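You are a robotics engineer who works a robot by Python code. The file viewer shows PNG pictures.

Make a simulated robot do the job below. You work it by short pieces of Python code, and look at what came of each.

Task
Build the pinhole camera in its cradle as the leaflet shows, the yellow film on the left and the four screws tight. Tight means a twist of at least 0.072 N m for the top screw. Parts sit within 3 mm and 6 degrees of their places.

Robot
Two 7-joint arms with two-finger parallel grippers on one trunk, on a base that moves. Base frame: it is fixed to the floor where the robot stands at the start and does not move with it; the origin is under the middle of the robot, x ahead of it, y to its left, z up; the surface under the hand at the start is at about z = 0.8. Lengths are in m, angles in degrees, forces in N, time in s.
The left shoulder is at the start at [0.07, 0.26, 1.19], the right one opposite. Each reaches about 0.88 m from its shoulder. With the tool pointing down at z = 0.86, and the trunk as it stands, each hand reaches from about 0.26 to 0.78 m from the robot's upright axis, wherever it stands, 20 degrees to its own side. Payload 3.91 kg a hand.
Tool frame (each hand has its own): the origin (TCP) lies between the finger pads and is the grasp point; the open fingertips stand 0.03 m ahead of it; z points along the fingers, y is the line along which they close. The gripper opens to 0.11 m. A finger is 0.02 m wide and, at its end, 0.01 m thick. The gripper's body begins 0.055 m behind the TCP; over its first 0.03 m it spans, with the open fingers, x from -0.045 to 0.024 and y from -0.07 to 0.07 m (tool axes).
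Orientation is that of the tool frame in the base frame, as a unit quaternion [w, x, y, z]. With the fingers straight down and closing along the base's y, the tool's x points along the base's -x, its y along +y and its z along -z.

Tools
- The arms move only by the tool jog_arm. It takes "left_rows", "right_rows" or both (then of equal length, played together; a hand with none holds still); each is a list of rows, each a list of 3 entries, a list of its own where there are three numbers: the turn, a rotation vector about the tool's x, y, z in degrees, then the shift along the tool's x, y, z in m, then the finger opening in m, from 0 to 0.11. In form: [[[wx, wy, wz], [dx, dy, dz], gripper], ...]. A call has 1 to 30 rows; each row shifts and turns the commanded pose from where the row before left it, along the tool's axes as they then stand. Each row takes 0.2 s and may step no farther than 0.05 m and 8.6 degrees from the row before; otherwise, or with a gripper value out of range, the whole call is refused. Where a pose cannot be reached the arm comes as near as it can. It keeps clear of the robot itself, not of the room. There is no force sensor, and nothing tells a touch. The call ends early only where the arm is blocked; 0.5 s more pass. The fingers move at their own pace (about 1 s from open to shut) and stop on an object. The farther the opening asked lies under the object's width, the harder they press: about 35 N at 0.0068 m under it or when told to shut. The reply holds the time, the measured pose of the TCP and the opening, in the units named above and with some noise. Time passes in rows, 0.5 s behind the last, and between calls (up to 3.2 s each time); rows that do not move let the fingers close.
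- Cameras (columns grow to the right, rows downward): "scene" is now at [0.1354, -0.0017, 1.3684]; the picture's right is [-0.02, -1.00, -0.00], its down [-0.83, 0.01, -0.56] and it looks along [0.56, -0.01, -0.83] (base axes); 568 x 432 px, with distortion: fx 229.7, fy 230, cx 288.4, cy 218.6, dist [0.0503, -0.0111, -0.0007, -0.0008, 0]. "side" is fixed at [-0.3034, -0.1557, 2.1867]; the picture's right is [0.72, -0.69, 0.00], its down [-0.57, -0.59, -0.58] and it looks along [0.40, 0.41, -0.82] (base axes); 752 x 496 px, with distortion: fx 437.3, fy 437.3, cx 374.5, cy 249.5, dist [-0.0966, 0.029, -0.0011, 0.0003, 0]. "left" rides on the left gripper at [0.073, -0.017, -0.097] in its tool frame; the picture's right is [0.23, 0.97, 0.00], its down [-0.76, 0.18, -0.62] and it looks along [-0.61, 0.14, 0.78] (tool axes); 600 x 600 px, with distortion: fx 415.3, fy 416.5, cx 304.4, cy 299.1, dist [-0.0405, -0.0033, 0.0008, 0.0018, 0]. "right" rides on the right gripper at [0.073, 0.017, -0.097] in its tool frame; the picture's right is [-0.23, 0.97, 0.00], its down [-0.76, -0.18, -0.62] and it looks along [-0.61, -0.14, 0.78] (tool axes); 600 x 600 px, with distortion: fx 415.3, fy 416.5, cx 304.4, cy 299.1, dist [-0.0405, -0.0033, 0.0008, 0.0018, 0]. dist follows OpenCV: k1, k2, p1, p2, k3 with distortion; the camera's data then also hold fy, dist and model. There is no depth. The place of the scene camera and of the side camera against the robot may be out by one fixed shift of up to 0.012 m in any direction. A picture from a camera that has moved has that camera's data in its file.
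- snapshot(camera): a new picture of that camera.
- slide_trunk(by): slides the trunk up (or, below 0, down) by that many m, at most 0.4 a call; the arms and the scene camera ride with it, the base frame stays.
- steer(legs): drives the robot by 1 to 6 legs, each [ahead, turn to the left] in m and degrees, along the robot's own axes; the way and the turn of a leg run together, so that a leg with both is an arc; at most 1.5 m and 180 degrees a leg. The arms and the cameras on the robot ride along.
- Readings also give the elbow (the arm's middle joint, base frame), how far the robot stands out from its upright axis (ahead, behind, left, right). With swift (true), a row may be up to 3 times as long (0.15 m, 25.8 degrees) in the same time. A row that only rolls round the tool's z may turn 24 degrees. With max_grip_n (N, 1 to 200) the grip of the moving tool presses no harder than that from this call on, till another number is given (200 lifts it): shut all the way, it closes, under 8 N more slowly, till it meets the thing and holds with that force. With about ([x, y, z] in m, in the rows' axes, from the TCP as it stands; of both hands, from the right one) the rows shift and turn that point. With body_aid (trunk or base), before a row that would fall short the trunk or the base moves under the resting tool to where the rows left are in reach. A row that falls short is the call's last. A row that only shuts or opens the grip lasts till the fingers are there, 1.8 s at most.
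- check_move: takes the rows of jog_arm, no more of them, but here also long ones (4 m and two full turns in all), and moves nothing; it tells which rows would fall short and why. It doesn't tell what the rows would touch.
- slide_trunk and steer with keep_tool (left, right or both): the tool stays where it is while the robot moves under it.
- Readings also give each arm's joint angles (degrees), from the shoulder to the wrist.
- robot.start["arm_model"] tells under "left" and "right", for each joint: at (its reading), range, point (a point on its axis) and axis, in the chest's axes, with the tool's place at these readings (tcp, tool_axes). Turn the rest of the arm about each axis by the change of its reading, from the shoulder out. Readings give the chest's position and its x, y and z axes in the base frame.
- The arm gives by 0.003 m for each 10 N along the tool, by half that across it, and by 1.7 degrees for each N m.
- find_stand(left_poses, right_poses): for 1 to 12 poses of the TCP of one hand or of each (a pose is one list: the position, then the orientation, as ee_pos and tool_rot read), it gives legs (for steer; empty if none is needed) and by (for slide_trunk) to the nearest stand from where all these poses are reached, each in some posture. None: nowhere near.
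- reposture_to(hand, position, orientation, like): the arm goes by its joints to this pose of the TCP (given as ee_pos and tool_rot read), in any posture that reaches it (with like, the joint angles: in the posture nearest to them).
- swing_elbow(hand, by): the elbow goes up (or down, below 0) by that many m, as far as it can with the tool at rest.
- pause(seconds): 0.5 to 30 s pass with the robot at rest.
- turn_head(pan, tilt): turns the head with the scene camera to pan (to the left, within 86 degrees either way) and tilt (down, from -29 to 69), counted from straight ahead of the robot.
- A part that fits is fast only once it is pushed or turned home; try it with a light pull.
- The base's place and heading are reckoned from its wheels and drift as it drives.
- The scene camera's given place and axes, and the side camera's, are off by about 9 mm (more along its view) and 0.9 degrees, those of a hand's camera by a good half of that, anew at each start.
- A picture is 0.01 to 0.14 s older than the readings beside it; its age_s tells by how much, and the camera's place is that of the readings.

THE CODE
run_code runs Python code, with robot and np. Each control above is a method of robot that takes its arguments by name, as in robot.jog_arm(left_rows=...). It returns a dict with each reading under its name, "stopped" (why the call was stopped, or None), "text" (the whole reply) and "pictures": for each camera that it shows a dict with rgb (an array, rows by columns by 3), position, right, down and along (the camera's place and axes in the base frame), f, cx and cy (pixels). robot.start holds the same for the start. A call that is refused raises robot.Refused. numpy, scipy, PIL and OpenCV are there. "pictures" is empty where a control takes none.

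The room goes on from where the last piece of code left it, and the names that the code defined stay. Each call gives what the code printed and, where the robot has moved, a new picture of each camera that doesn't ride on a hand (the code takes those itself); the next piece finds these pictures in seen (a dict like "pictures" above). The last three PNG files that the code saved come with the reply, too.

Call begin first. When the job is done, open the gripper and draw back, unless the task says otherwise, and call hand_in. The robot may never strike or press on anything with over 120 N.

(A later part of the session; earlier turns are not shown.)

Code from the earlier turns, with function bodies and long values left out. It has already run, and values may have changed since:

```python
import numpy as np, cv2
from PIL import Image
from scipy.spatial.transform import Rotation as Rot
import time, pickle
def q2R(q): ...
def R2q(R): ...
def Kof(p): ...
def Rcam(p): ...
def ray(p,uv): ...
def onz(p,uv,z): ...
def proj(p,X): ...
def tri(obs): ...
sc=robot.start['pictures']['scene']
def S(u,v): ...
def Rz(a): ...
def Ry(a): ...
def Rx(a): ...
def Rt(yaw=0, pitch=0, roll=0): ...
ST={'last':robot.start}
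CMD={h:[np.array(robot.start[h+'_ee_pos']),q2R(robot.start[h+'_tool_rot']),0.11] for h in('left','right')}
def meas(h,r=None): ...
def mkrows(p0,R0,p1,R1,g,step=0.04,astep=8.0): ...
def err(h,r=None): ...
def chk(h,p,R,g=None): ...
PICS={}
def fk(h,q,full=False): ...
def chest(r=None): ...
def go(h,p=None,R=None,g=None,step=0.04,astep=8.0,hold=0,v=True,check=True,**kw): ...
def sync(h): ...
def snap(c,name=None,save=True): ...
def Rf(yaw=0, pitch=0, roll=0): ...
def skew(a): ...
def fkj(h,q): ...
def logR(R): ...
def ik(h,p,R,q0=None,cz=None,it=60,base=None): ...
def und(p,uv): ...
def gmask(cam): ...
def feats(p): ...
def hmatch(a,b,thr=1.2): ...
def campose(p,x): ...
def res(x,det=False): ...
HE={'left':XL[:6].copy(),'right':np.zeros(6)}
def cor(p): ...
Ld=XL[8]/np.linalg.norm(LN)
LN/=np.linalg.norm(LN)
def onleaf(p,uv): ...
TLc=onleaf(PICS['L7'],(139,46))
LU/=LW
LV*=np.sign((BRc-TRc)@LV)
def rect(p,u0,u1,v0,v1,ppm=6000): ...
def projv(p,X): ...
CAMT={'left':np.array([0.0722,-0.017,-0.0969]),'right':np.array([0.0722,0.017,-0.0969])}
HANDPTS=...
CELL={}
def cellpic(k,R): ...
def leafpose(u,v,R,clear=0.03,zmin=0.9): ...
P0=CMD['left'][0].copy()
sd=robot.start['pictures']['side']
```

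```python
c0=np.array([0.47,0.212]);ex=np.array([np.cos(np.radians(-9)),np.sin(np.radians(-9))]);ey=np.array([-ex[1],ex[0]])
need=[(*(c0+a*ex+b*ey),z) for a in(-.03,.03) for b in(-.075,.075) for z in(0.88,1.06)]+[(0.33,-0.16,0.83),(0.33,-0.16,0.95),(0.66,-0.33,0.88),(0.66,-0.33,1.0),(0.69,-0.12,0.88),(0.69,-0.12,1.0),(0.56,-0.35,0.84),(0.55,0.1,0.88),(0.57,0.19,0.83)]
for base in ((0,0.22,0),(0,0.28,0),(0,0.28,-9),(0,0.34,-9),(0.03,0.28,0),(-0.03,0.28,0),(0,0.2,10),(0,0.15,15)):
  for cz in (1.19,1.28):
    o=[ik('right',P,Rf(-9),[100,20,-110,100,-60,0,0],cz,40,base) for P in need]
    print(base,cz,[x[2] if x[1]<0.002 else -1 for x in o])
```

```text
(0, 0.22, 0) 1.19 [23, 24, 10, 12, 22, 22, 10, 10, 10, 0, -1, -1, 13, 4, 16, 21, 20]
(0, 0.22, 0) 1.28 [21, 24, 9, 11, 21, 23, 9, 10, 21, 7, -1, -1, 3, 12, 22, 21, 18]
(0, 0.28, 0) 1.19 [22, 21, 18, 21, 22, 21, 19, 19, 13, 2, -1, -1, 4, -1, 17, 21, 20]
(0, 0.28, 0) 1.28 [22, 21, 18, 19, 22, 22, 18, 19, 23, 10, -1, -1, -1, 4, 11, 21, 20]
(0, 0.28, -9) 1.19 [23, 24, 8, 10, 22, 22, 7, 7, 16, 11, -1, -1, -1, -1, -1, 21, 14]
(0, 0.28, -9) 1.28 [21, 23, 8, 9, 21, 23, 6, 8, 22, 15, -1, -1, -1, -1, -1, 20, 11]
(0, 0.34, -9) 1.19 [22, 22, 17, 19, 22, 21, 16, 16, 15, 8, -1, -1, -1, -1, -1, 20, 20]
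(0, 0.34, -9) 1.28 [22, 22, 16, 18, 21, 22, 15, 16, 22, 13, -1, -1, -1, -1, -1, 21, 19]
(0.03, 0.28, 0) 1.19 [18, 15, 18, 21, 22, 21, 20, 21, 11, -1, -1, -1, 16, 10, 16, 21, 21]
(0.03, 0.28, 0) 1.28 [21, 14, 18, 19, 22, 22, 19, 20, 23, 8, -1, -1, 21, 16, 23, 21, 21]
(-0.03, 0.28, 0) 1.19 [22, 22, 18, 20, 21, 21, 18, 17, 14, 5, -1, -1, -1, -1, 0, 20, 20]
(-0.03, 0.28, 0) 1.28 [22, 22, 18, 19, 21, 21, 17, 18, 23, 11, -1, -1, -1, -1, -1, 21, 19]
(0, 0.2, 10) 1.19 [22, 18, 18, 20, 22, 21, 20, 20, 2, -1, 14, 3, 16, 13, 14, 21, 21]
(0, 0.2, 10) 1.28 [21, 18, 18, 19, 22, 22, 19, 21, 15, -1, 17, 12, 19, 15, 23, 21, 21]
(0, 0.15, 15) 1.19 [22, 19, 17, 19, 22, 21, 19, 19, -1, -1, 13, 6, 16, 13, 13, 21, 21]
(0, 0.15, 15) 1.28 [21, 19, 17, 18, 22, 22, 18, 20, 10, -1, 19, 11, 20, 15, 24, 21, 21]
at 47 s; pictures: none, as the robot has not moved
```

```python
def gray(p): return cv2.cvtColor(p['rgb'],cv2.COLOR_RGB2GRAY).astype(np.float32)
def shift(a,b,box=(160,20,450,300)):
    x0,y0,x1,y1=box;A=gray(a)[y0:y1,x0:x1];B=gray(b)[y0:y1,x0:x1]
    W=np.eye(2,3,dtype=np.float32)
    cc,W=cv2.findTransformECC(A,B,W,cv2.MOTION_TRANSLATION,(3,100,1e-6),None,3); return W[:,2]
ref=snap('left','T0')
for d in ([0,0,0],[0,0,0],[0,0,0],[0,0.001,0],[0,0.002,0],[0,0.003,0],[0,0.002,0],[0,0.001,0],[0,0,0],[0,0.03,0],[0,0,0],[0,-0.03,0],[0,0,0],[0.03,0,0.03],[0,0,0],[0,0,0]):
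    go('left',P0+d,v=False);p=snap('left',save=False)
    if np.linalg.norm(d)>0.01: continue
    q=np.array(ST['last']['left_joint angles'])
    print(d,np.round(shift(ref,p),2),np.round(err('left')[0],1),np.round((p['position']-p['ee'])*1000,1),p['along'],q)
```

```text
[0, 0, 0] [-0.08  0.59] [ 0.3 -1.6  1.6] [ 57.3   6.5 108.9] [-0.4746 -0.0569 -0.8784] [ 125.5   40.2 -117.6  118.2  -69.9   12.4  -24.4]
[0, 0, 0] [-0.39  0.06] [-0.1 -1.9  2. ] [ 57.2   6.5 109. ] [-0.4741 -0.0568 -0.8787] [ 125.5   40.2 -117.6  118.2  -69.9   12.4  -24.4]
[0, 0, 0] [-0.13  0.45] [ 0.2 -1.7  1.8] [ 57.2   6.6 108.9] [-0.4743 -0.057  -0.8785] [ 125.5   40.2 -117.6  118.2  -69.9   12.4  -24.4]
[0, 0.001, 0] [0.99 0.55] [ 0.8 -2.6  2.2] [ 56.5   7.2 107.4] [-0.475  -0.0569 -0.8782] [ 125.4   40.3 -117.7  118.2  -69.9   12.3  -24.6]
[0, 0.002, 0] [2.26 1.18] [ 0.3 -1.5 -0.1] [ 57.5   6.  108.2] [-0.4761 -0.0567 -0.8776] [ 125.3   40.5 -117.8  118.1  -69.8   12.1  -24.7]
[0, 0.003, 0] [3.73 0.27] [ 1.  -1.7  0.6] [ 55.4   6.  107.3] [-0.4771 -0.0581 -0.8769] [ 125.4   40.7 -117.8  118.3  -69.9   12.2  -24.8]
[0, 0.002, 0] [3.99 0.12] [ 0.9 -0.6  0.6] [ 55.5   6.  107.3] [-0.4771 -0.0582 -0.8769] [ 125.4   40.7 -117.8  118.3  -69.9   12.2  -24.8]
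[0, 0.001, 0] [2.3  0.47] [ 0.  -1.2  0.4] [ 57.2   7.  108.6] [-0.4741 -0.0585 -0.8785] [ 125.4   40.5 -117.7  118.3  -69.9   12.2  -24.7]
[0, 0, 0] [1.38 0.72] [-0.2 -1.1 -0.2] [ 57.5   6.1 109. ] [-0.4769 -0.059  -0.877 ] [ 125.3   40.4 -117.7  118.2  -69.9   12.1  -24.6]
[0, 0, 0] [-2.17  1.63] [ 1.3 -3.   2.3] [ 58.7   5.6 107.5] [-0.4756 -0.0573 -0.8778] [ 125.6   39.9 -118.   118.   -69.6   12.5  -24.4]
[0, 0, 0] [-2.59  1.5 ] [ 1.2 -5.2  0.6] [ 56.2   7.3 107.6] [-0.4751 -0.0575 -0.878 ] [ 124.9   40.1 -117.1  118.1  -70.2   12.1  -24.3]
[0, 0, 0] [2.22 0.47] [-0.3 -1.3 -1.3] [ 55.7   8.2 110.1] [-0.4757 -0.0574 -0.8777] [ 125.3   40.5 -117.8  118.4  -69.8   12.   -24.5]
[0, 0, 0] [2.23 0.4 ] [-0.1 -1.  -1.1] [ 55.9   8.2 110.1] [-0.4766 -0.0579 -0.8772] [ 125.4   40.5 -117.8  118.3  -69.8   12.1  -24.6]
at 57 s; pictures: scene, side, T0.png
```

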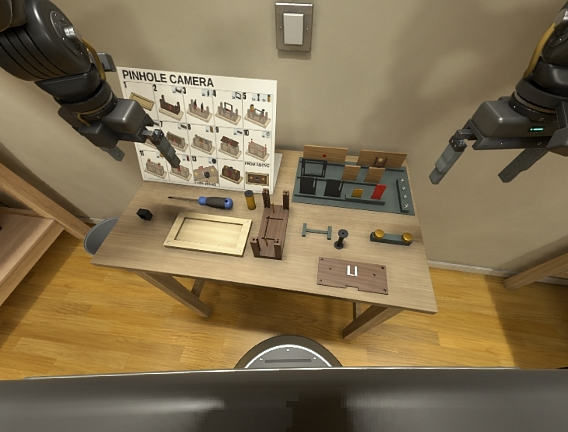

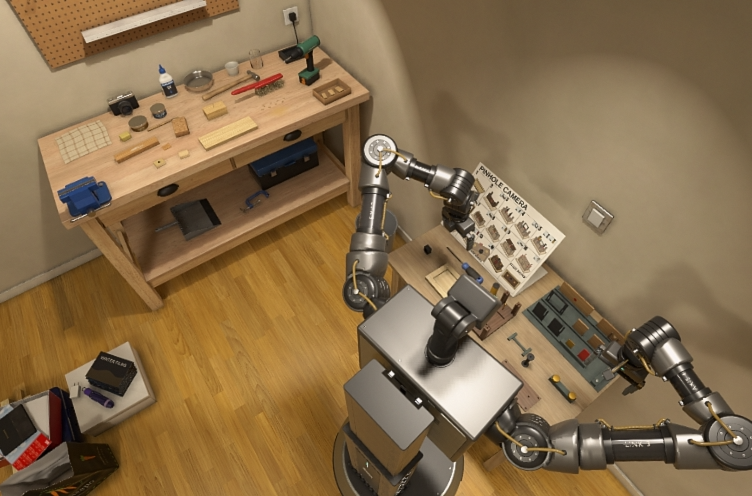

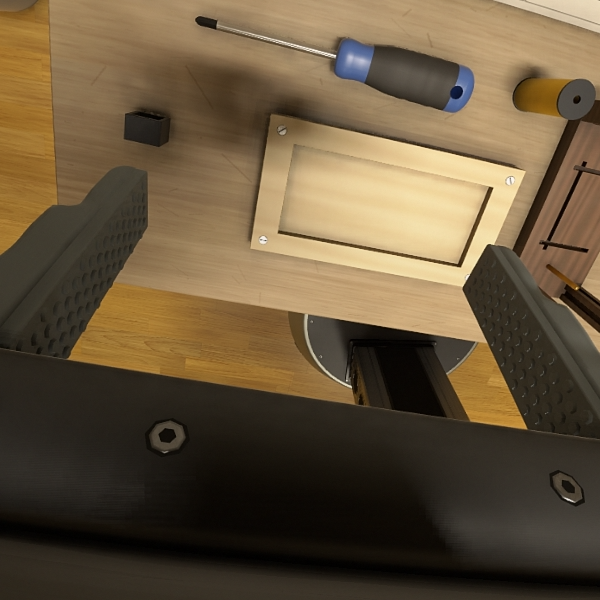

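```python
LOG=[]
def rec(r):
    ST['last']=r; LOG.append({k:v for k,v in r.items() if k not in('pictures','text')}); return r
r=rec(robot.slide_trunk(by=0.09));print(r['stopped'],r['chest position'])
r=rec(robot.steer(legs=[[0,90],[0.22,0],[0,-82]]));print(r['text'])
sync('left');sync('right')
```

```text
None [0.0003, -0.0004, 1.2801]
time: 67.6
left_ee_pos: [0.4547, 0.5675, 1.14]
left_tool_rot: [0.003, 0.996, -0.017, 0.089]
left_opening: 0.1099
left_joint angles: [125.7, 40.4, -118.2, 118.2, -69.5, 12.4, -24.7]
left_elbow: [0.2528, 0.7452, 1.4444]
right_ee_pos: [0.4615, -0.049, 1.1628]
right_tool_rot: [0.0, -0.072, 0.997, 0.0]
right_opening: 0.1101
right_joint angles: [127.8, 50.0, -110.2, 126.6, -83.7, 24.6, 163.7]
right_elbow: [0.357, -0.2702, 1.4352]
trunk travel left (down, up): [-0.79, 0.15]
robot x, y, heading: [0.0001, 0.2171, 8.3]
stands out: [0.581, 0.284, 0.563, 0.605]
chest position: [-0.0003, 0.2184, 1.2793]
chest axes: [[0.9898, 0.1425, -0.0003], [-0.1425, 0.9898, -0.0005], [0.0002, 0.0005, 1.0]]
head pan, tilt: [-1.0, 55.8]
at 68 s; pictures: scene, side
```

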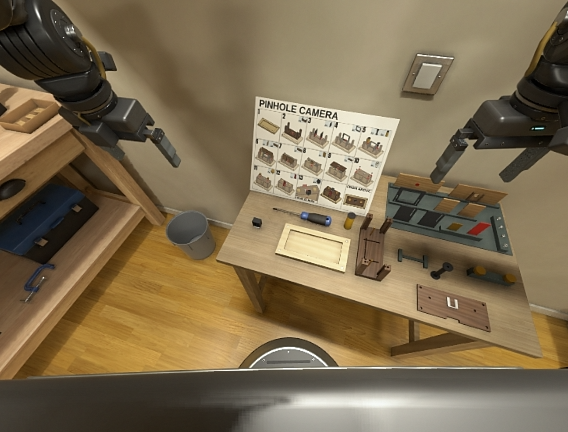

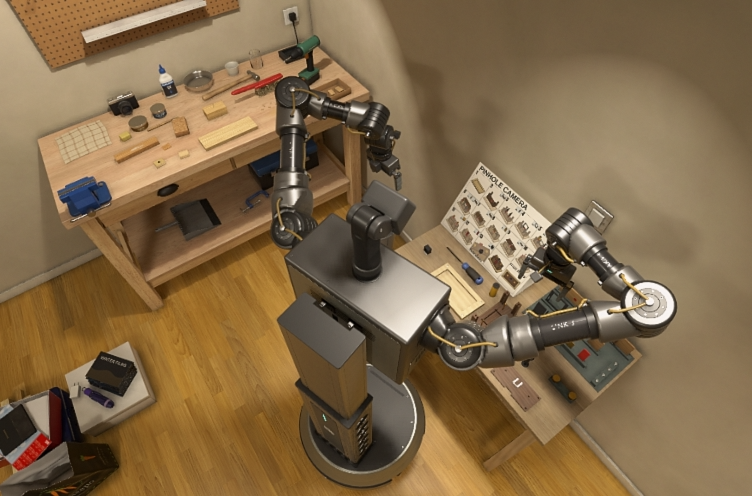

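```python
def go(h,p=None,R=None,g=None,step=0.04,astep=8.0,hold=0,v=False,check=True,**kw):
    p0,R0,g0=CMD[h]
    p=p0.copy() if p is None else np.array(p,float); R=R0.copy() if R is None else R; g=g0 if g is None else g
    rows=mkrows(p0,R0,p,R,g,step,astep)+[[[0,0,0],[0,0,0],float(g)]]*hold
    if check and (np.linalg.norm(p-p0)>0.015 or np.linalg.norm(R-R0)>0.05):
        t=robot.check_move(**{h+'_rows':rows[:30]})['text']
        if 'would fall short' in t: print(t); raise RuntimeError('would fall short')
    for i in range(0,len(rows),30):
        r=rec(robot.jog_arm(**{h+'_rows':rows[i:i+30]},**kw))
        if r['stopped'] or 'out of reach' in r['text']:
            print('STOPPED',r['stopped'],r['text']); CMD[h]=[*meas(h),g]; raise RuntimeError('stopped')
    CMD[h]=[p,R,g]; LOG[-1]['cmd']=(h,p.copy(),R.copy())
    if v:
        e=err(h); print(h,'at',meas(h)[0],'err mm',np.round(e[0],1),'deg',np.round(e[1],2),'open',r[h+'_opening'],'q',r[h+'_joint angles'])
    return r
def snap(c,name=None,save=True,n=1):
    r=robot.snapshot(camera=c); p=r['pictures'][c]
    if n>1: p['rgb']=np.round(np.mean([p['rgb']]+[robot.snapshot(camera=c)['pictures'][c]['rgb'] for _ in range(n-1)],0)).astype(np.uint8)
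    if c in('left','right'):
        p['ee'],p['eR']=meas(c);p['q']=np.array(ST['last'][c+'_joint angles']);p['li']=len(LOG)-1;p['cmd']=(CMD[c][0].copy(),CMD[c][1].copy());p['open']=ST['last'][c+'_opening']
    p['cam']=c
    if name: PICS[name]=p
    if save: Image.fromarray(p['rgb']).save((name or c)+'.png')
    return p
robot.turn_head(pan=-25,tilt=56)
go('right',[0.48,-0.05,1.12],Rt(90),v=True)
go('right',[0.48,-0.05,1.05],Rt(171),v=True)
TY=-9.3
sv=[([0.52,-0.1,1.0],Rf(TY,35)),([0.52,-0.24,1.0],Rf(TY,35)),([0.58,-0.25,0.96],Rf(TY,50)),([0.6,-0.1,0.96],Rf(TY,50))]
for i,(P,R) in enumerate(sv):
    go('right',P,R,hold=1,v=True); snap('right','R%d'%i)
```

```text
right at [ 0.4804 -0.0485  1.1205] err mm [0.4 1.5 0.5] deg [-0.08  0.08 -0.08] open 0.1101 q [130.2, 46.5, -126.2, 123.9, -71.0, 19.2, 80.3]
right at [ 0.4793 -0.0497  1.05  ] err mm [-0.7  0.3  0. ] deg [0.   0.   0.05] open 0.1101 q [119.5, 47.3, -126.4, 124.0, -67.8, 8.7, -0.7]
right at [ 0.5201 -0.1002  0.9973] err mm [ 0.1 -0.2 -2.7] deg [-0.26  0.   -0.16] open 0.1101 q [107.1, 54.9, -128.4, 133.7, -66.7, -44.1, 1.8]
right at [ 0.5202 -0.239   0.9984] err mm [ 0.2  1.  -1.6] deg [-0.04  0.1  -0.09] open 0.1101 q [103.2, 85.3, -117.2, 122.9, -53.8, -33.9, -44.4]
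right at [ 0.5797 -0.2474  0.9587] err mm [-0.3  2.6 -1.3] deg [ 0.15 -0.   -0.25] open 0.1101 q [88.2, 81.4, -123.0, 113.6, -10.6, -43.2, -68.0]
right at [ 0.6004 -0.0998  0.958 ] err mm [ 0.4  0.2 -2. ] deg [ 0.2  -0.11 -0.1 ] open 0.1101 q [88.5, 57.9, -118.4, 118.8, -39.7, -61.5, -31.0]
at 80 s; pictures: scene, side, R1.png, R2.png, R3.png
```

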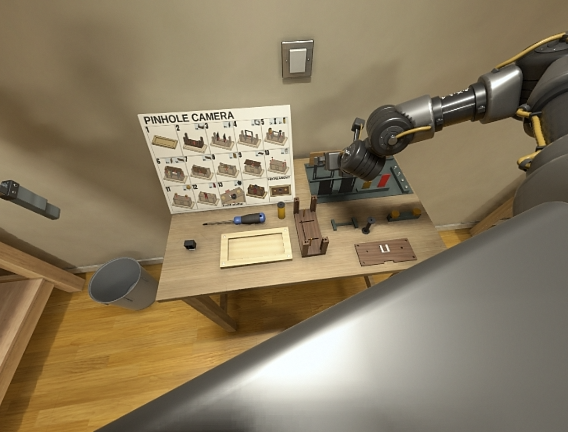

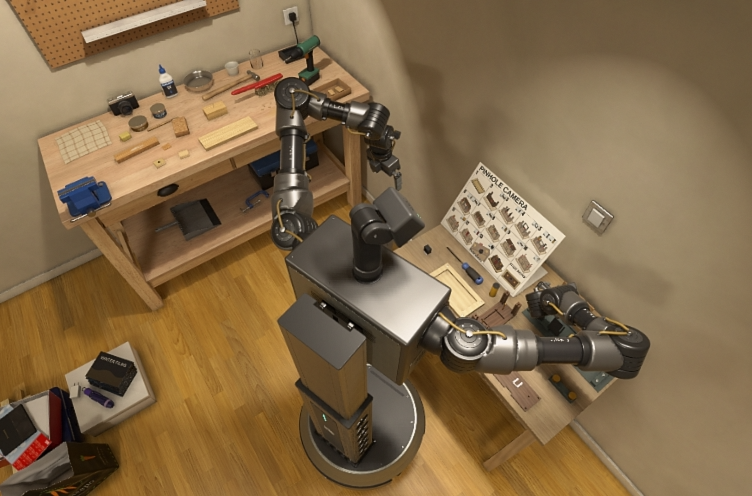

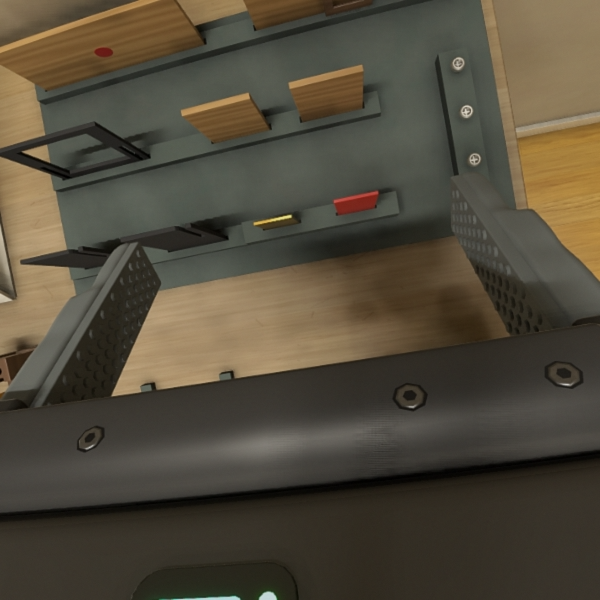

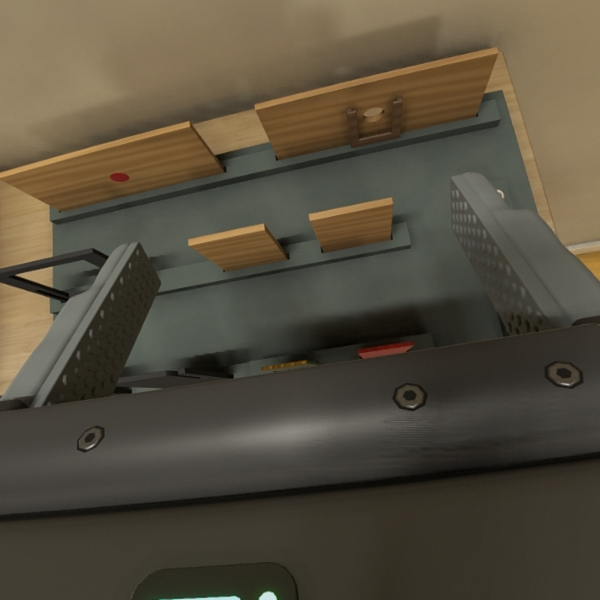

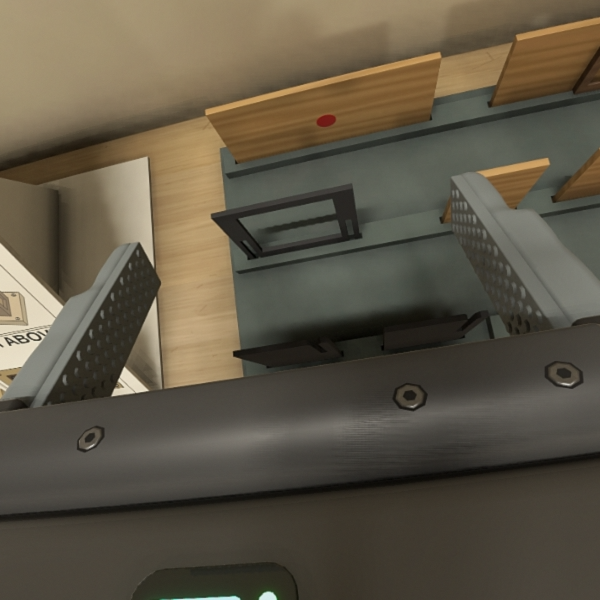

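```python
def view(h,C,R,t,uvdir=(-0.40,-0.10,0.91)):
    d=np.array(uvdir,float)
    if h=='left': d[1]*=-1
    d=R@d;d/=np.linalg.norm(d)
    return np.array(C)-d*t-R@CAMT[h]
def safe(P,R,zmin=0.895):
    H=P+HANDPTS@R.T
    near=H[(H[:,1]>-0.03)&(H[:,1]<0.48)&(H[:,2]<1.1)]
    return H[:,2].min()>zmin and (len(near)==0 or (near@LN-Ld).min()>0.03)
k=4
go('right',[0.52,0.0,1.03],Rf(TY,30))
LC=TLc+0.28*LU+0.17*LV
seq=[(LC,Rf(10,62),0.27),(LC,Rf(35,62),0.25),(LC,Rf(35,40),0.27),(LC,Rz(20)@Ry(-35)@Rt(120),0.27),(LC,Rz(10)@Ry(-30)@Rt(70),0.27),(LC,Rz(10)@Ry(-20)@Rt(30),0.28)]
for C,R,t in seq:
    P=view('right',C,R,t); print(P,safe(P,R),ik('right',P,R))
for C,R,t in seq:
    P=view('right',C,R,t)
    if not safe(P,R): continue
    try: go('right',P,R,hold=1)
    except RuntimeError as e: print(e); continue
    snap('right','R%d'%k);k+=1
print(k)
```

```text
[0.5665 0.1355 1.0176] True (array([ 106.,   -7., -147.,  126.,  -84.,  -66.,   65.]), 0.0209, 0, array([0.459, 0.086, 1.352]))
[0.5984 0.1    1.002 ] True (array([ 58.,  54., -82., 120., -10., -42., -99.]), 0.0, 24, array([ 0.357, -0.283,  1.148]))
[0.6275 0.1179 1.0532] True (array([ 92.,  42., -95., 111., -54., -26., -55.]), 0.0, 30, array([ 0.438, -0.211,  1.282]))
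[0.6169 0.1047 1.0433] True (array([ 101.,   35., -108.,  112.,  -60.,  -28.,   31.]), 0.0, 24, array([ 0.452, -0.174,  1.327]))
[0.5911 0.1193 1.0341] True (array([ 107.,   26., -117.,  114.,  -63.,  -24.,  104.]), 0.0, 21, array([ 0.464, -0.117,  1.364]))
[0.5892 0.1391 1.0508] True (array([ 110.,   22., -116.,  106.,  -64.,   -7.,  141.]), 0.0, 20, array([ 0.463, -0.092,  1.385]))
right hand would fall short: row 5 (row 5: joint 3, 5 at its end (1 is at the shoulder); short by 0.006 m and 2.0 degrees; another posture of the arm reaches the last pose; with body_aid the robot looks for a place from which the rows are in reach)
would fall short
9
at 92 s; pictures: scene, side, R6.png, R7.png, R8.png
```

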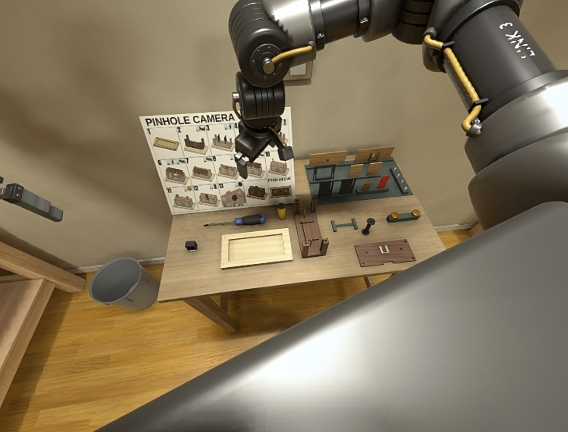

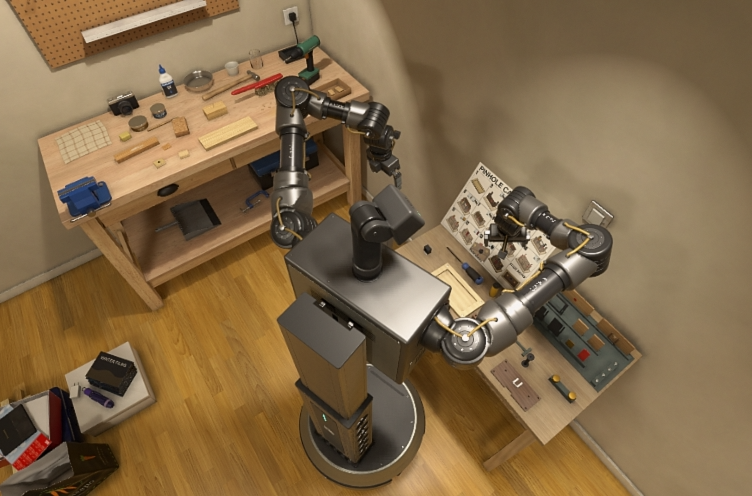

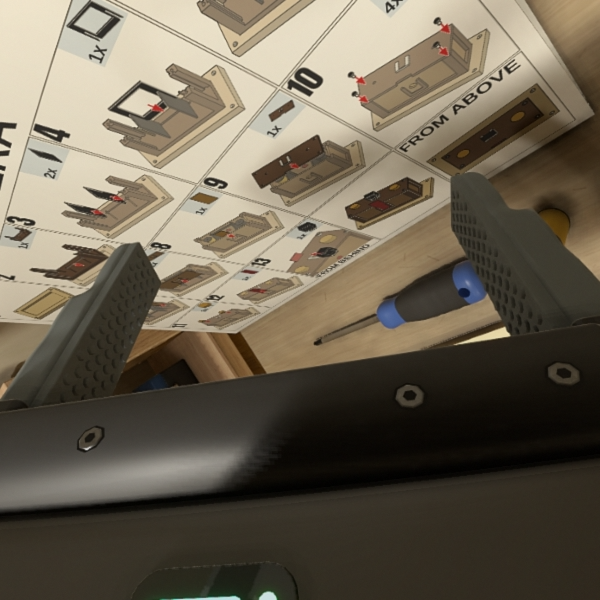

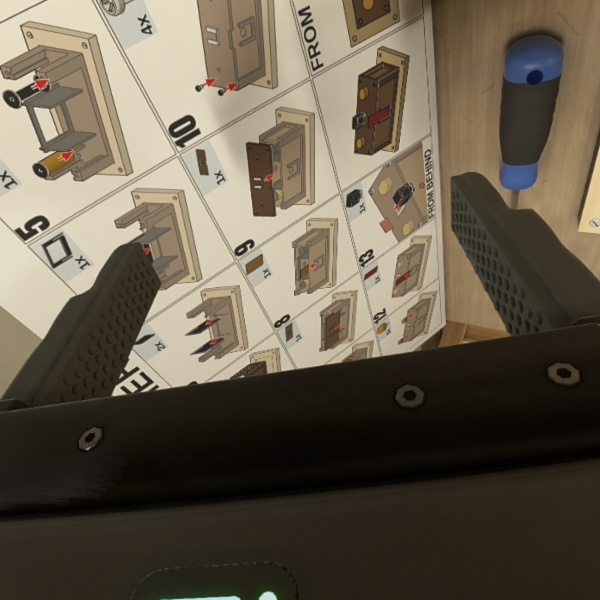

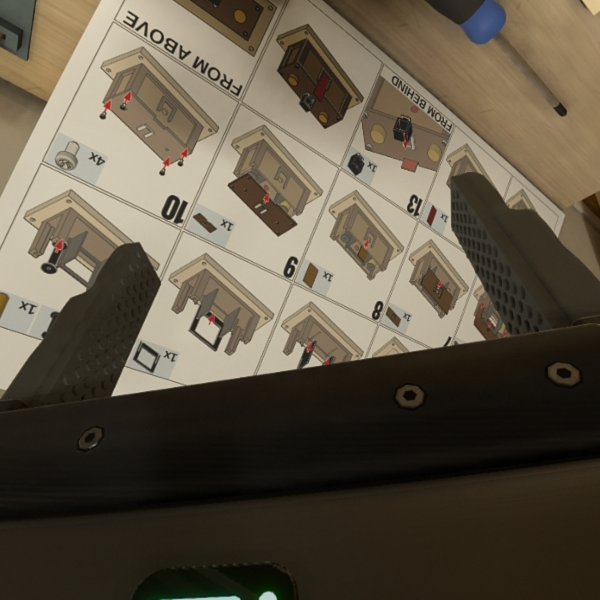

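```python
def tour(h,seq,pref):
    global k
    out=[]
    for C,R,t in seq:
        P=view(h,C,R,t)
        if not safe(P,R): print('unsafe',P); continue
        try: go(h,P,R,hold=1)
        except RuntimeError as e: print(e); continue
        snap(h,pref+'%d'%k,n=2);out.append(pref+'%d'%k);k+=1
    print(out);return out
CC=(0.47,0.20,0.81);CB=(0.47,0.04,0.82)
tour('right',[(CC,Rt(30),0.28),(CC,Rt(81),0.28),(CC,Rt(126),0.28),(CC,Rt(171),0.28),(CC,Rt(216),0.28),(CB,Rt(261),0.27),(CB,Rt(216),0.27),(CB,Rt(171),0.25),(CB,Rt(126),0.25),(CB,Rt(81),0.25)],'R')
```

```text
['R9', 'R10', 'R11', 'R12', 'R13', 'R14', 'R15', 'R16', 'R17', 'R18']
at 109 s; pictures: scene, side, R16.png, R17.png, R18.png
```

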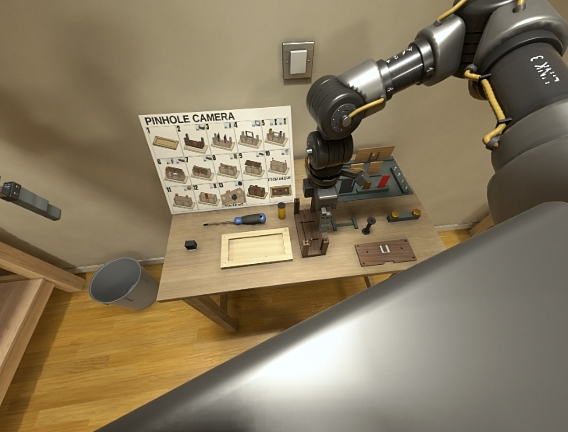

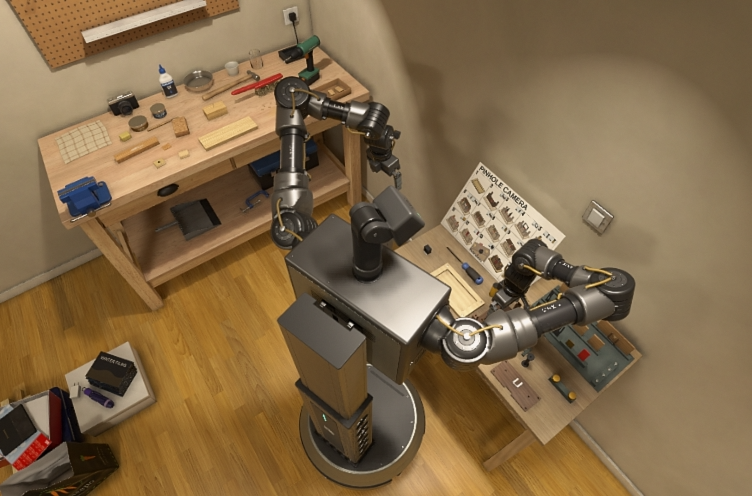

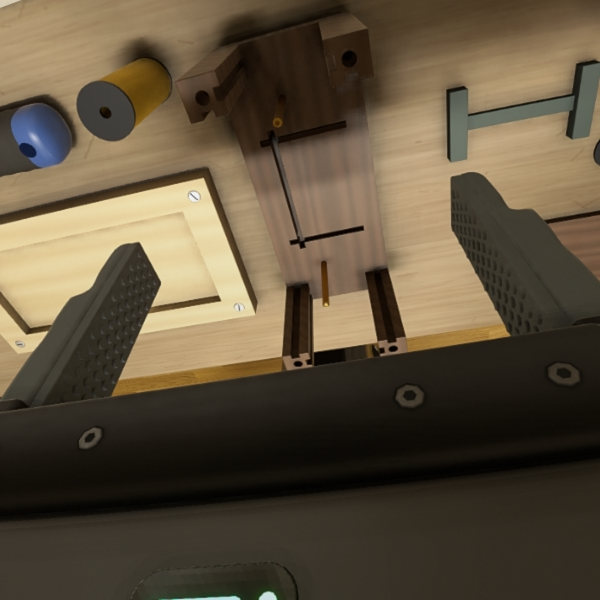

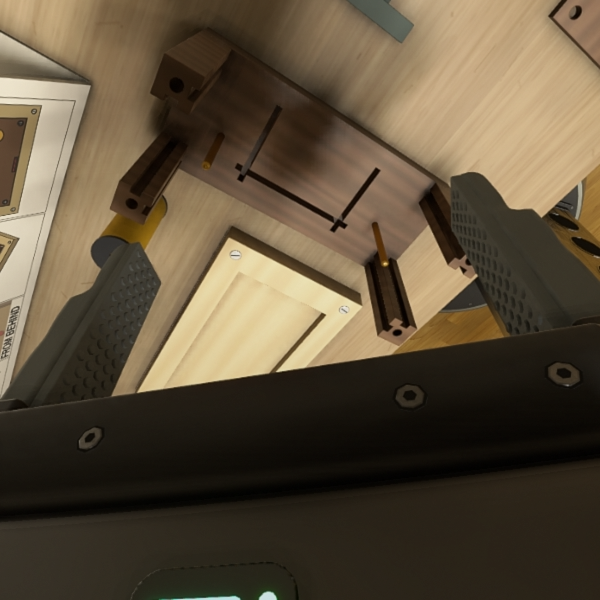

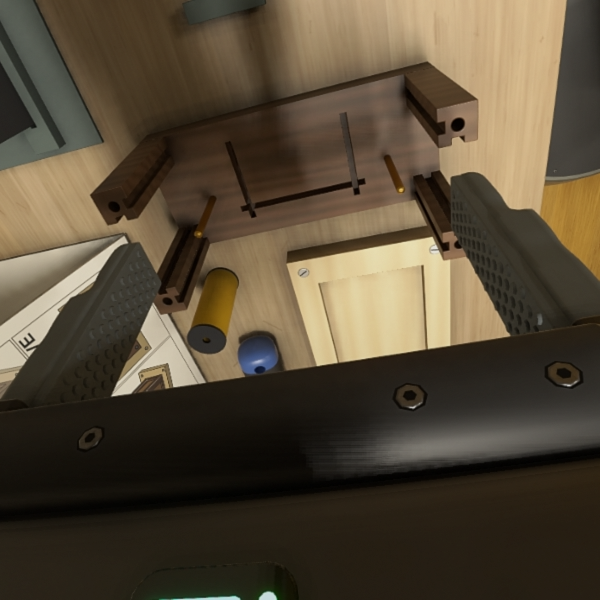

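```python
for L in LOG[2:]:
    c=np.array(L['chest position']);Rc=np.array(L['chest axes']).T
    p,R,_,_=fkj('right',np.array(L['right_joint angles']))
    C0=np.array([0,0.2171,1.2795]);R0=Rz(8.2)
    e=(np.array(L['right_ee_pos'])-(C0+R0@p))*1000
    ec=(L['cmd'][1]-(C0+R0@p))*1000 if 'cmd' in L else None
    er=np.degrees(logR(q2R(L['right_tool_rot'])@(R0@R).T))
    print(np.round((c-C0)*1000,1),np.round(np.degrees(logR(Rc@R0.T)),2),'ee-fk',np.round(e,1),'cmd-fk',np.round(ec,1),np.round(er,2),L['trunk travel left (down, up)'],L['robot x, y, heading'])
```

```text
[ 0.2  1.6 -0.5] [0.   0.   0.04] ee-fk [-0.5  2.2 -0.3] cmd-fk [-0.9  0.7 -0.8] [-0.02  0.02  0.06] [-0.79, 0.15] [0.0001, 0.2171, 8.3]
[-0.2  1.4 -0.5] [-0.01  0.    0.04] ee-fk [-1.1  1.2 -0.4] cmd-fk [-0.4  0.9 -0.4] [-0.   -0.01  0.07] [-0.79, 0.15] [0.0001, 0.2171, 8.3]
[-0.   1.3 -0.3] [-0.    0.01  0.04] ee-fk [ 0.5  1.3 -1.8] cmd-fk [0.4 1.5 0.9] [-0.09  0.03  0.11] [-0.79, 0.15] [0.0001, 0.2171, 8.3]
[ 0.9  1.5 -0.2] [-0.04  0.02  0.04] ee-fk [-1.3  1.9 -1.5] cmd-fk [-1.5  0.9  0.1] [ 0.04  0.08 -0.  ] [-0.79, 0.15] [0.0001, 0.2171, 8.3]
[-0.1  1.1  0.6] [0.01 0.02 0.04] ee-fk [-0.3  2.  -0. ] cmd-fk [-0.  -0.6  1.3] [-0.01  0.04 -0.07] [-0.79, 0.15] [-0.0, 0.2171, 8.3]
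[-1.3  0.8 -3.6] [ 0.06 -0.03  0.03] ee-fk [-0.5  0.7 -3.8] cmd-fk [-0.9  0.5 -1.8] [ 0.17 -0.03  0.  ] [-0.79, 0.15] [0.0001, 0.2171, 8.3]
[-1.2  1.3 -4.2] [0.02 0.01 0.03] ee-fk [-1.4  2.1 -4. ] cmd-fk [-1.3 -0.4 -4.6] [-0.03 -0.05  0.01] [-0.786, 0.154] [0.0001, 0.2171, 8.3]
[-1.2  2.2 -2. ] [ 0.   -0.01  0.04] ee-fk [ 0.3  1.6 -1.5] cmd-fk [-0.1  2.5 -2.9] [ 0.05 -0.03 -0.15] [-0.786, 0.154] [0.0001, 0.2171, 8.3]
[-0.7 -0.3 -1.8] [0.03 0.01 0.03] ee-fk [-0.4  0.4 -4.1] cmd-fk [-1.7  0.6 -3.7] [-0.01 -0.05 -0.12] [-0.786, 0.154] [-0.0, 0.2171, 8.3]
[-1.2 -0.1  2.6] [-0.    0.01  0.04] ee-fk [0.3 2.9 1. ] cmd-fk [0.1 0.2 2.4] [ 0.04 -0.12  0.11] [-0.786, 0.154] [0.0001, 0.2171, 8.3]
[-1.2 -0.1  3.1] [-0.    0.01  0.04] ee-fk [-0.3  1.9  1.2] cmd-fk [-0.1  1.1  1. ] [-0.02 -0.14 -0.04] [-0.792, 0.148] [0.0001, 0.2171, 8.3]
[-1.3  0.   2.9] [-0.01  0.01  0.04] ee-fk [0.4 1.7 1.7] cmd-fk [-0.1  1.2  1.8] [-0.14 -0.11 -0.01] [-0.792, 0.148] [0.0001, 0.2171, 8.3]
[-0.5  1.5  5.3] [0.02 0.02 0.04] ee-fk [0.1 1.1 5.7] cmd-fk [1.  2.3 6.2] [0.05 0.06 0.03] [-0.792, 0.148] [0.0001, 0.2171, 8.3]
[-0.5  0.9  0.7] [-0.    0.01  0.04] ee-fk [-0.5  1.6 -0.2] cmd-fk [-1.6  0.5 -0.1] [ 0.03  0.01 -0.  ] [-0.792, 0.148] [0.0001, 0.2171, 8.3]
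[-0.5  1.   0.7] [-0.01  0.01  0.04] ee-fk [0.4 2.8 0.1] cmd-fk [-0.7  1.5  0.5] [-0.02  0.06  0.09] [-0.792, 0.148] [0.0001, 0.2171, 8.3]
[-0.   2.9  1. ] [-0.01  0.01  0.04] ee-fk [ 0.5  1.4 -0. ] cmd-fk [-0.2  1.3  0.8] [-0.05 -0.03 -0.14] [-0.792, 0.148] [0.0001, 0.2171, 8.3]
[-0.7  2.7  5.1] [-0.02  0.01  0.04] ee-fk [-0.5  1.7  4.9] cmd-fk [1.  0.4 4.8] [-0.04  0.02 -0.01] [-0.792, 0.148] [0.0001, 0.2171, 8.3]
[0.  2.6 3.8] [-0.04  0.02  0.04] ee-fk [0.2 2.9 4.1] cmd-fk [0.2 0.4 6. ] [-0.01 -0.05 -0.02] [-0.792, 0.148] [0.0001, 0.2171, 8.3]
[-0.1  1.3  4.3] [0.01 0.01 0.04] ee-fk [-0.5  1.6  4.5] cmd-fk [0.4 1.3 4.7] [ 0.12 -0.09  0.02] [-0.792, 0.148] [0.0001, 0.2171, 8.3]
[-1.3  0.3  4.4] [-0.    0.01  0.04] ee-fk [-0.6  1.9  3.5] cmd-fk [0.1 1.  5.1] [ 0.05  0.16 -0.03] [-0.792, 0.148] [0.0001, 0.2171, 8.3]
[-0.   1.   1.7] [0.   0.01 0.04] ee-fk [0.2 1.8 0.9] cmd-fk [1.1 1.8 2.1] [ 0.11 -0.15  0.12] [-0.792, 0.148] [0.0001, 0.2171, 8.3]
[-0.2  2.3 -1.1] [-0.02  0.01  0.04] ee-fk [ 1.1  2.  -0.3] cmd-fk [ 1.   1.3 -1.5] [-0.   -0.08  0.08] [-0.792, 0.148] [0.0001, 0.2171, 8.3]
at 109 s; pictures: none, as the robot has not moved
```

```python
BASE={'c':np.array([-0.0004,0.2184]),'R':Rz(8.24)}
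RCT={}
def nomcam(h):
    if h not in RCT:
        L=[p for p in PICS.values() if p.get('cam')==h and 'q' in p]
        RCT[h]=Rot.from_matrix([p['eR'].T@Rcam(p) for p in L]).mean().as_matrix()
        CAMT[h]=np.mean([p['eR'].T@(p['position']-p['ee']) for p in L],0) if len(L)>15 else CAMT[h]
    return CAMT[h],RCT[h]
print(nomcam('right'))
def fkw(h,L):
    p,R,_,_=fkj(h,np.array(L[h+'_joint angles']))
    u,s,vt=np.linalg.svd(R);R=u@vt
    return np.r_[BASE['c'],L['chest position'][2]]+BASE['R']@p,BASE['R']@R
FKOFF={'left':np.zeros(3),'right':np.zeros(3)}
FKOFF['right']=np.mean([np.array(L['right_ee_pos'])-fkw('right',L)[0] for L in LOG[2:]],0);print(FKOFF)
def est(h,L=None,pic=None):
    L=L or LOG[-1]; pf,Rk=fkw(h,L); pf=pf+FKOFF[h]
    ps=[pf,np.array(L[h+'_ee_pos'])];ws=[np.array([4,4,1.]),np.ones(3)];Rs=[Rk,q2R(L[h+'_tool_rot'])]
    if pic is not None:
        t,Rn=nomcam(h);Rr=Rcam(pic)@Rn.T;Rs.append(Rr);ps.append(np.array(pic['position'])-Rk@t);ws.append(np.ones(3))
    ws=np.array(ws);return (np.array(ps)*ws).sum(0)/ws.sum(0),Rot.from_matrix(Rs).mean().as_matrix()
def tpose(p):
    if 'tp' not in p: p['tp']=est(p['cam'],LOG[p['li']],p)
    return p['tp']
def cpose(p,he=None,d=None):
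    h=p['cam'];he=HE[h] if he is None else he;t,Rn=nomcam(h);P,R=tpose(p)
    d=p.get('d',np.zeros(6)) if d is None else d
    o=P+R@(t+Rn@he[:3]);Rc=R@Rn@cv2.Rodrigues(he[3:6])[0]
    return o+d[:3],cv2.Rodrigues(d[3:6])[0]@Rc
def cor(p):
    if p.get('cam') not in HE: return p
    o,R=cpose(p); q=dict(p); q['position']=o;q['right'],q['down'],q['along']=R.T; q['cam']=None; return q
def pairmatch(a,b,tol=14):
    ka,da=feats(a);kb,db=feats(b)
    ms=cv2.BFMatcher().knnMatch(da,db,k=2); ms=[m for m,n in ms if m.distance<0.8*n.distance]
    if len(ms)<8: return []
    ia=np.array([m.queryIdx for m in ms]);ib=np.array([m.trainIdx for m in ms])
    oa,Ra=cpose(a);ob,Rb=cpose(b)
    A=np.c_[und(a,ka[ia]),np.ones(len(ia))]@Ra.T;B=np.c_[und(b,kb[ib]),np.ones(len(ia))]@Rb.T
    N=np.cross(A,B);nn=np.linalg.norm(N,axis=1);dd=ob-oa
    ta=np.einsum('ij,ij->i',np.cross(dd,B),N)/nn**2;tb=np.einsum('ij,ij->i',np.cross(dd,A),N)/nn**2
    X=oa+A*ta[:,None];e=np.abs(N@dd)/nn/np.maximum(ta,0.01)*415
    ok=(ta>0.08)&(tb>0.08)&(ta<0.7)&(e<tol)&(X[:,2]>0.78)&(X[:,2]<1.09)
    return list(zip(ia[ok],ib[ok]))
def tracks(names,tol):
    par={}
    def find(x):
        while par.setdefault(x,x)!=x: par[x]=par[par[x]];x=par[x]
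        return x
    for i,a in enumerate(names):
        for j in range(i+1,len(names)):
            m=pairmatch(PICS[a],PICS[names[j]],tol)
            if len(m)<6: continue
            for u,v in m: par[find((i,tuple(np.round(PICS[a]['kp'][u],2))))]=find((j,tuple(np.round(PICS[names[j]]['kp'][v],2))))
    G={}
    for x in list(par): G.setdefault(find(x),[]).append(x)
    return [g for g in G.values() if len({i for i,_ in g})==len(g)]
import scipy.sparse as sp, scipy.sparse.linalg as spl
def BA(names,T,h,sp_=0.0005,sr=0.05,its=12,fitf=False):
    ps=[PICS[n] for n in names];n=len(ps)
    ci=np.array([i for g in T for i,_ in g]);pi=np.array([j for j,g in enumerate(T) for _ in g]);uv=und(ps[0],np.array([u for g in T for _,u in g]))
    x=np.r_[HE[h],0,np.zeros(6*n)]
    def cams(x):
        c=[cpose(p,x[:6],x[7+6*i:13+6*i]) for i,p in enumerate(ps)];return np.array([a for a,b in c]),np.array([b for a,b in c])
    O,R=cams(x);D=np.einsum('nij,nj->ni',R[ci],np.c_[uv,np.ones(len(uv))]);D/=np.linalg.norm(D,axis=1)[:,None]
    Mx=np.eye(3)-D[:,:,None]*D[:,None,:];A=np.zeros((len(T),3,3));b=np.zeros((len(T),3));np.add.at(A,pi,Mx);np.add.at(b,pi,np.einsum('nij,nj->ni',Mx,O[ci]));X=np.linalg.solve(A+1e-9*np.eye(3),b[...,None])[...,0]
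    def rs(x,X):
        O,R=cams(x);Y=np.einsum('nji,nj->ni',R[ci],X[pi]-O[ci]);return (Y[:,:2]/Y[:,2:]*(1+x[6])-uv)*415
    pw=np.r_[[1/0.02]*3,[1/0.03]*3,100 if fitf else 1e6,np.tile([1/sp_]*3+[1/np.radians(sr)]*3,n)]
    m=len(ci);rows=np.arange(2*m).reshape(m,2)
    for it in range(its):
        r=rs(x,X);c=max(0.6,6*0.6**it);w=1/np.sqrt(1+((r**2).sum(1)/c**2))/0.8
        I=[];Jc=[];V=[];eps=1e-6
        for k_ in range(7):
            y=x.copy();y[k_]+=eps;I.append(rows);Jc.append(np.full((m,2),k_));V.append((rs(y,X)-r)/eps)
        for k_ in range(6):
            y=x.copy();y[7+k_::6]+=eps;I.append(rows);Jc.append(np.repeat((7+6*ci+k_)[:,None],2,1));V.append((rs(y,X)-r)/eps)
        for k_ in range(3):
            Y=X.copy();Y[:,k_]+=eps;I.append(rows);Jc.append(np.repeat((len(x)+3*pi+k_)[:,None],2,1));V.append((rs(x,Y)-r)/eps)
        J=sp.csr_matrix((np.concatenate([(v*w[:,None]).ravel() for v in V]),(np.concatenate([i.ravel() for i in I]),np.concatenate([j.ravel() for j in Jc]))),shape=(2*m,len(x)+X.size))
        H=(J.T@J+sp.diags(np.r_[pw**2,np.full(X.size,1e3)])).tocsc();g=J.T@(r*w[:,None]).ravel();g[:len(x)]+=pw**2*x
        lu=spl.splu(H);d=-lu.solve(g);x=x+d[:len(x)];X=X+d[len(x):].reshape(-1,3)
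    r=np.linalg.norm(rs(x,X),axis=1)
    sd_=[np.sqrt(lu.solve(np.eye(1,H.shape[0],k_)[0])[k_]) for k_ in range(7)]
    print('HE mm',np.round(x[:3]*1000,2),'deg',np.round(np.degrees(x[3:6]),3),'f',x[6],'sd',np.round(np.array(sd_[:3])*1000,2),np.round(np.degrees(sd_[3:6]),3),'med res',np.median(r),'inl',(r<1).mean())
    for i,nm in enumerate(names): print(nm,((ci==i)&(r<1)).sum(),np.round(x[7+6*i:10+6*i]*1000,1),np.round(np.degrees(x[10+6*i:13+6*i]),2),end=' | ')
    print();return x,X,r,pi
t0=time.time()
RN=['R%d'%i for i in range(19)]
T=tracks(RN,16);print(len(T),time.time()-t0)
x,X,r,pi=BA(RN,T,'right');HE['right']=x[:6].copy();print(time.time()-t0)
```

```text
(array([ 0.0726,  0.0169, -0.0959]), array([[-0.227 , -0.7616, -0.6069],
       [ 0.9739, -0.1779, -0.1411],
       [-0.0005, -0.6231,  0.7821]]))
{'left': array([0., 0., 0.]), 'right': array([ 0.0001,  0.0001, -0.0006])}
2254 28.584975957870483
HE mm [ 4.34  3.01 -4.82] deg [-0.263  0.078 -0.377] f 3.907595014449879e-10 sd [0.2  0.28 0.34] [0.035 0.035 0.045] med res 0.15263974832362853 inl 0.9080974561089216
R0 71 [-0.1  0.3  0.2] [0.02 0.01 0.01] | R1 56 [-0.   0.3  0.1] [ 0.01 -0.01  0.01] | R2 43 [ 0.2 -0.3  0.1] [-0.01 -0.02 -0.01] | R3 69 [-0.1 -0.1 -0.2] [ 0.    0.02 -0.01] | R4 957 [ 0.2 -0.  -0.1] [-0.04 -0.03  0.02] | R5 637 [-0.2 -0.5 -0.1] [-0.    0.01 -0.01] | R6 886 [ 0.1 -0.1 -0. ] [-0.    0.01 -0.02] | R7 859 [0.2 0.2 0.3] [ 0.02 -0.02  0.04] | R8 810 [-0.2 -0.  -0.2] [ 0.01  0.02 -0.05] | R9 104 [-0.2 -0.1  0.2] [-0.    0.    0.01] | R10 101 [-0.2 -0.1  0.2] [-0.01  0.01  0.01] | R11 113 [-0.3  0.1 -0.3] [-0.01  0.02 -0.02] | R12 30 [ 0.2  0.3 -0.2] [ 0.01 -0.01 -0.01] | R13 34 [0.1 0.  0. ] [-0. -0.  0.] | R14 60 [-0.1  0.  -0. ] [0. 0. 0.] | R15 58 [ 0.2 -0.1 -0.1] [-0.   -0.02 -0.  ] | R16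 50 [-0.3 -0.1  0.1] [0.01 0.02 0.03] | R17 78 [ 0.4 -0.   0.2] [ 0.01 -0.01 -0.03] | R18 53 [ 0.1  0.1 -0.1] [ 0.   -0.01  0.01] | 
33.82517743110657
at 109 s; pictures: none, as the robot has not moved
```

```python
T=tracks(RN,3);x,X,r,pi=BA(RN,T,'right',0.0004,0.04,fitf=True)
x,X,r,pi=BA(RN,T,'right',0.0004,0.04);HE['right']=x[:6].copy()
for i,n_ in enumerate(RN): PICS[n_]['d']=x[7+6*i:13+6*i].copy()
good=np.bincount(pi,r>0.7)==0;cnt=np.bincount(pi)
Z=X[good&(cnt>=2)];Z=Z[(Z[:,0]<0.57)]
hh,ee=np.histogram(Z[:,2],np.arange(0.79,0.9,0.001));print([(round(e,4),h_) for e,h_ in zip(ee,hh) if h_>2])
def ortho(p,C,yaw,z,hx,hy,ppm=5000):
    # picture up = frame +x (away from robot), left = frame +y ; returns image with mm grid ticks
    p=cor(p);R=Rz(yaw);b=np.arange(hy,-hy,-1/ppm);a=np.arange(hx,-hx,-1/ppm);B,A=np.meshgrid(b,a)
    X=np.array([C[0],C[1],z])+A[...,None]*R[:,0]+B[...,None]*R[:,1]
    uv=projv(p,X.reshape(-1,3)).reshape(A.shape+(2,)).astype(np.float32)
    return cv2.remap(p['rgb'],uv[...,0],uv[...,1],cv2.INTER_CUBIC)
Image.fromarray(np.vstack([np.hstack([PICS['R9']['rgb'],PICS['R10']['rgb']]),np.hstack([PICS['R12']['rgb'],PICS['R14']['rgb']])])).save('a.png')
```

```text
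HE mm [ 4.39  3.   -4.99] deg [-0.263  0.072 -0.379] f 0.0007504678080686096 sd [0.16 0.24 0.41] [0.028 0.029 0.038] med res 0.15876180326959827 inl 0.9555084745762712
R0 68 [-0.1  0.3  0.1] [0.02 0.   0.01] | R1 61 [0.  0.3 0.1] [ 0.01 -0.01  0.01] | R2 48 [ 0.3 -0.3  0.1] [-0.01 -0.01 -0.01] | R3 64 [-0.1 -0.1 -0.2] [ 0.    0.01 -0.01] | R4 1154 [ 0.3  0.  -0.2] [-0.03 -0.03  0.01] | R5 772 [-0.2 -0.4 -0.1] [-0.01  0.01  0.  ] | R6 927 [ 0.1 -0.1 -0. ] [-0.01  0.   -0.02] | R7 1126 [0.2 0.2 0.4] [ 0.02 -0.02  0.03] | R8 949 [-0.2 -0.  -0.2] [ 0.01  0.02 -0.04] | R9 111 [-0.1 -0.1  0.1] [-0.  0.  0.] | R10 108 [-0.2 -0.1  0.1] [0.   0.01 0.01] | R11 118 [-0.4  0.1 -0.2] [-0.02  0.01 -0.01] | R12 32 [ 0.1  0.3 -0.1] [ 0.01 -0.   -0.01] | R13 35 [ 0.  -0.1 -0. ] [-0.    0.    0.01] | R14 59 [-0.   0.1 -0. ] [0.01 0.   0.  ] | R15 61 [ 0.1 -0.  -0.2] [ 0.   -0.02  0.01] | R16 40 [-0.2 -0.1  0.2] [0.01 0.01 0.02] | R17 80 [ 0.4 -0.   0.3] [ 0.01 -0.01 -0.03] | R18 50 [ 0.1  0.1 -0.1] [-0.   -0.01  0.  ] | 
HE mm [ 4.38  2.97 -4.79] deg [-0.266  0.074 -0.381] f 5.28761035638956e-10 sd [0.16 0.24 0.3 ] [0.028 0.029 0.038] med res 0.15842554282985538 inl 0.9555084745762712
R0 68 [-0.1  0.3  0.1] [0.02 0.   0.01] | R1 61 [0.  0.3 0.1] [ 0.01 -0.01  0.01] | R2 48 [ 0.3 -0.3  0.1] [-0.01 -0.01 -0.01] | R3 64 [-0.1 -0.1 -0.2] [-0.    0.01 -0.01] | R4 1154 [ 0.2  0.  -0.2] [-0.04 -0.03  0.01] | R5 772 [-0.2 -0.5 -0.1] [-0.    0.01 -0.  ] | R6 927 [ 0.1 -0.1 -0. ] [-0.    0.   -0.02] | R7 1126 [0.2 0.2 0.4] [ 0.02 -0.02  0.03] | R8 949 [-0.2 -0.  -0.2] [ 0.01  0.02 -0.04] | R9 111 [-0.1 -0.1  0.1] [-0.    0.    0.01] | R10 108 [-0.2 -0.1  0.1] [0.   0.01 0.01] | R11 118 [-0.4  0.1 -0.2] [-0.02  0.01 -0.01] | R12 32 [ 0.1  0.3 -0.1] [ 0.01 -0.   -0.01] | R13 35 [ 0.  -0.1  0. ] [-0.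  0.  0.] | R14 59 [-0.   0.1 -0. ] [0. 0. 0.] | R15 61 [ 0.1 -0.  -0.3] [ 0.   -0.02  0.01] | R16 40 [-0.2 -0.1  0.1] [0.01 0.01 0.02] | R17 80 [ 0.4 -0.   0.3] [ 0.01 -0.01 -0.03] | R18 50 [ 0.1  0.1 -0.1] [-0.   -0.01  0.  ] | 
[(np.float64(0.797), np.int64(4)), (np.float64(0.799), np.int64(4)), (np.float64(0.803), np.int64(3)), (np.float64(0.804), np.int64(4)), (np.float64(0.807), np.int64(4)), (np.float64(0.808), np.int64(3)), (np.float64(0.814), np.int64(8)), (np.float64(0.815), np.int64(18)), (np.float64(0.816), np.int64(31)), (np.float64(0.817), np.int64(7)), (np.float64(0.818), np.int64(5)), (np.float64(0.829), np.int64(4))]
at 109 s; pictures: a.png
```

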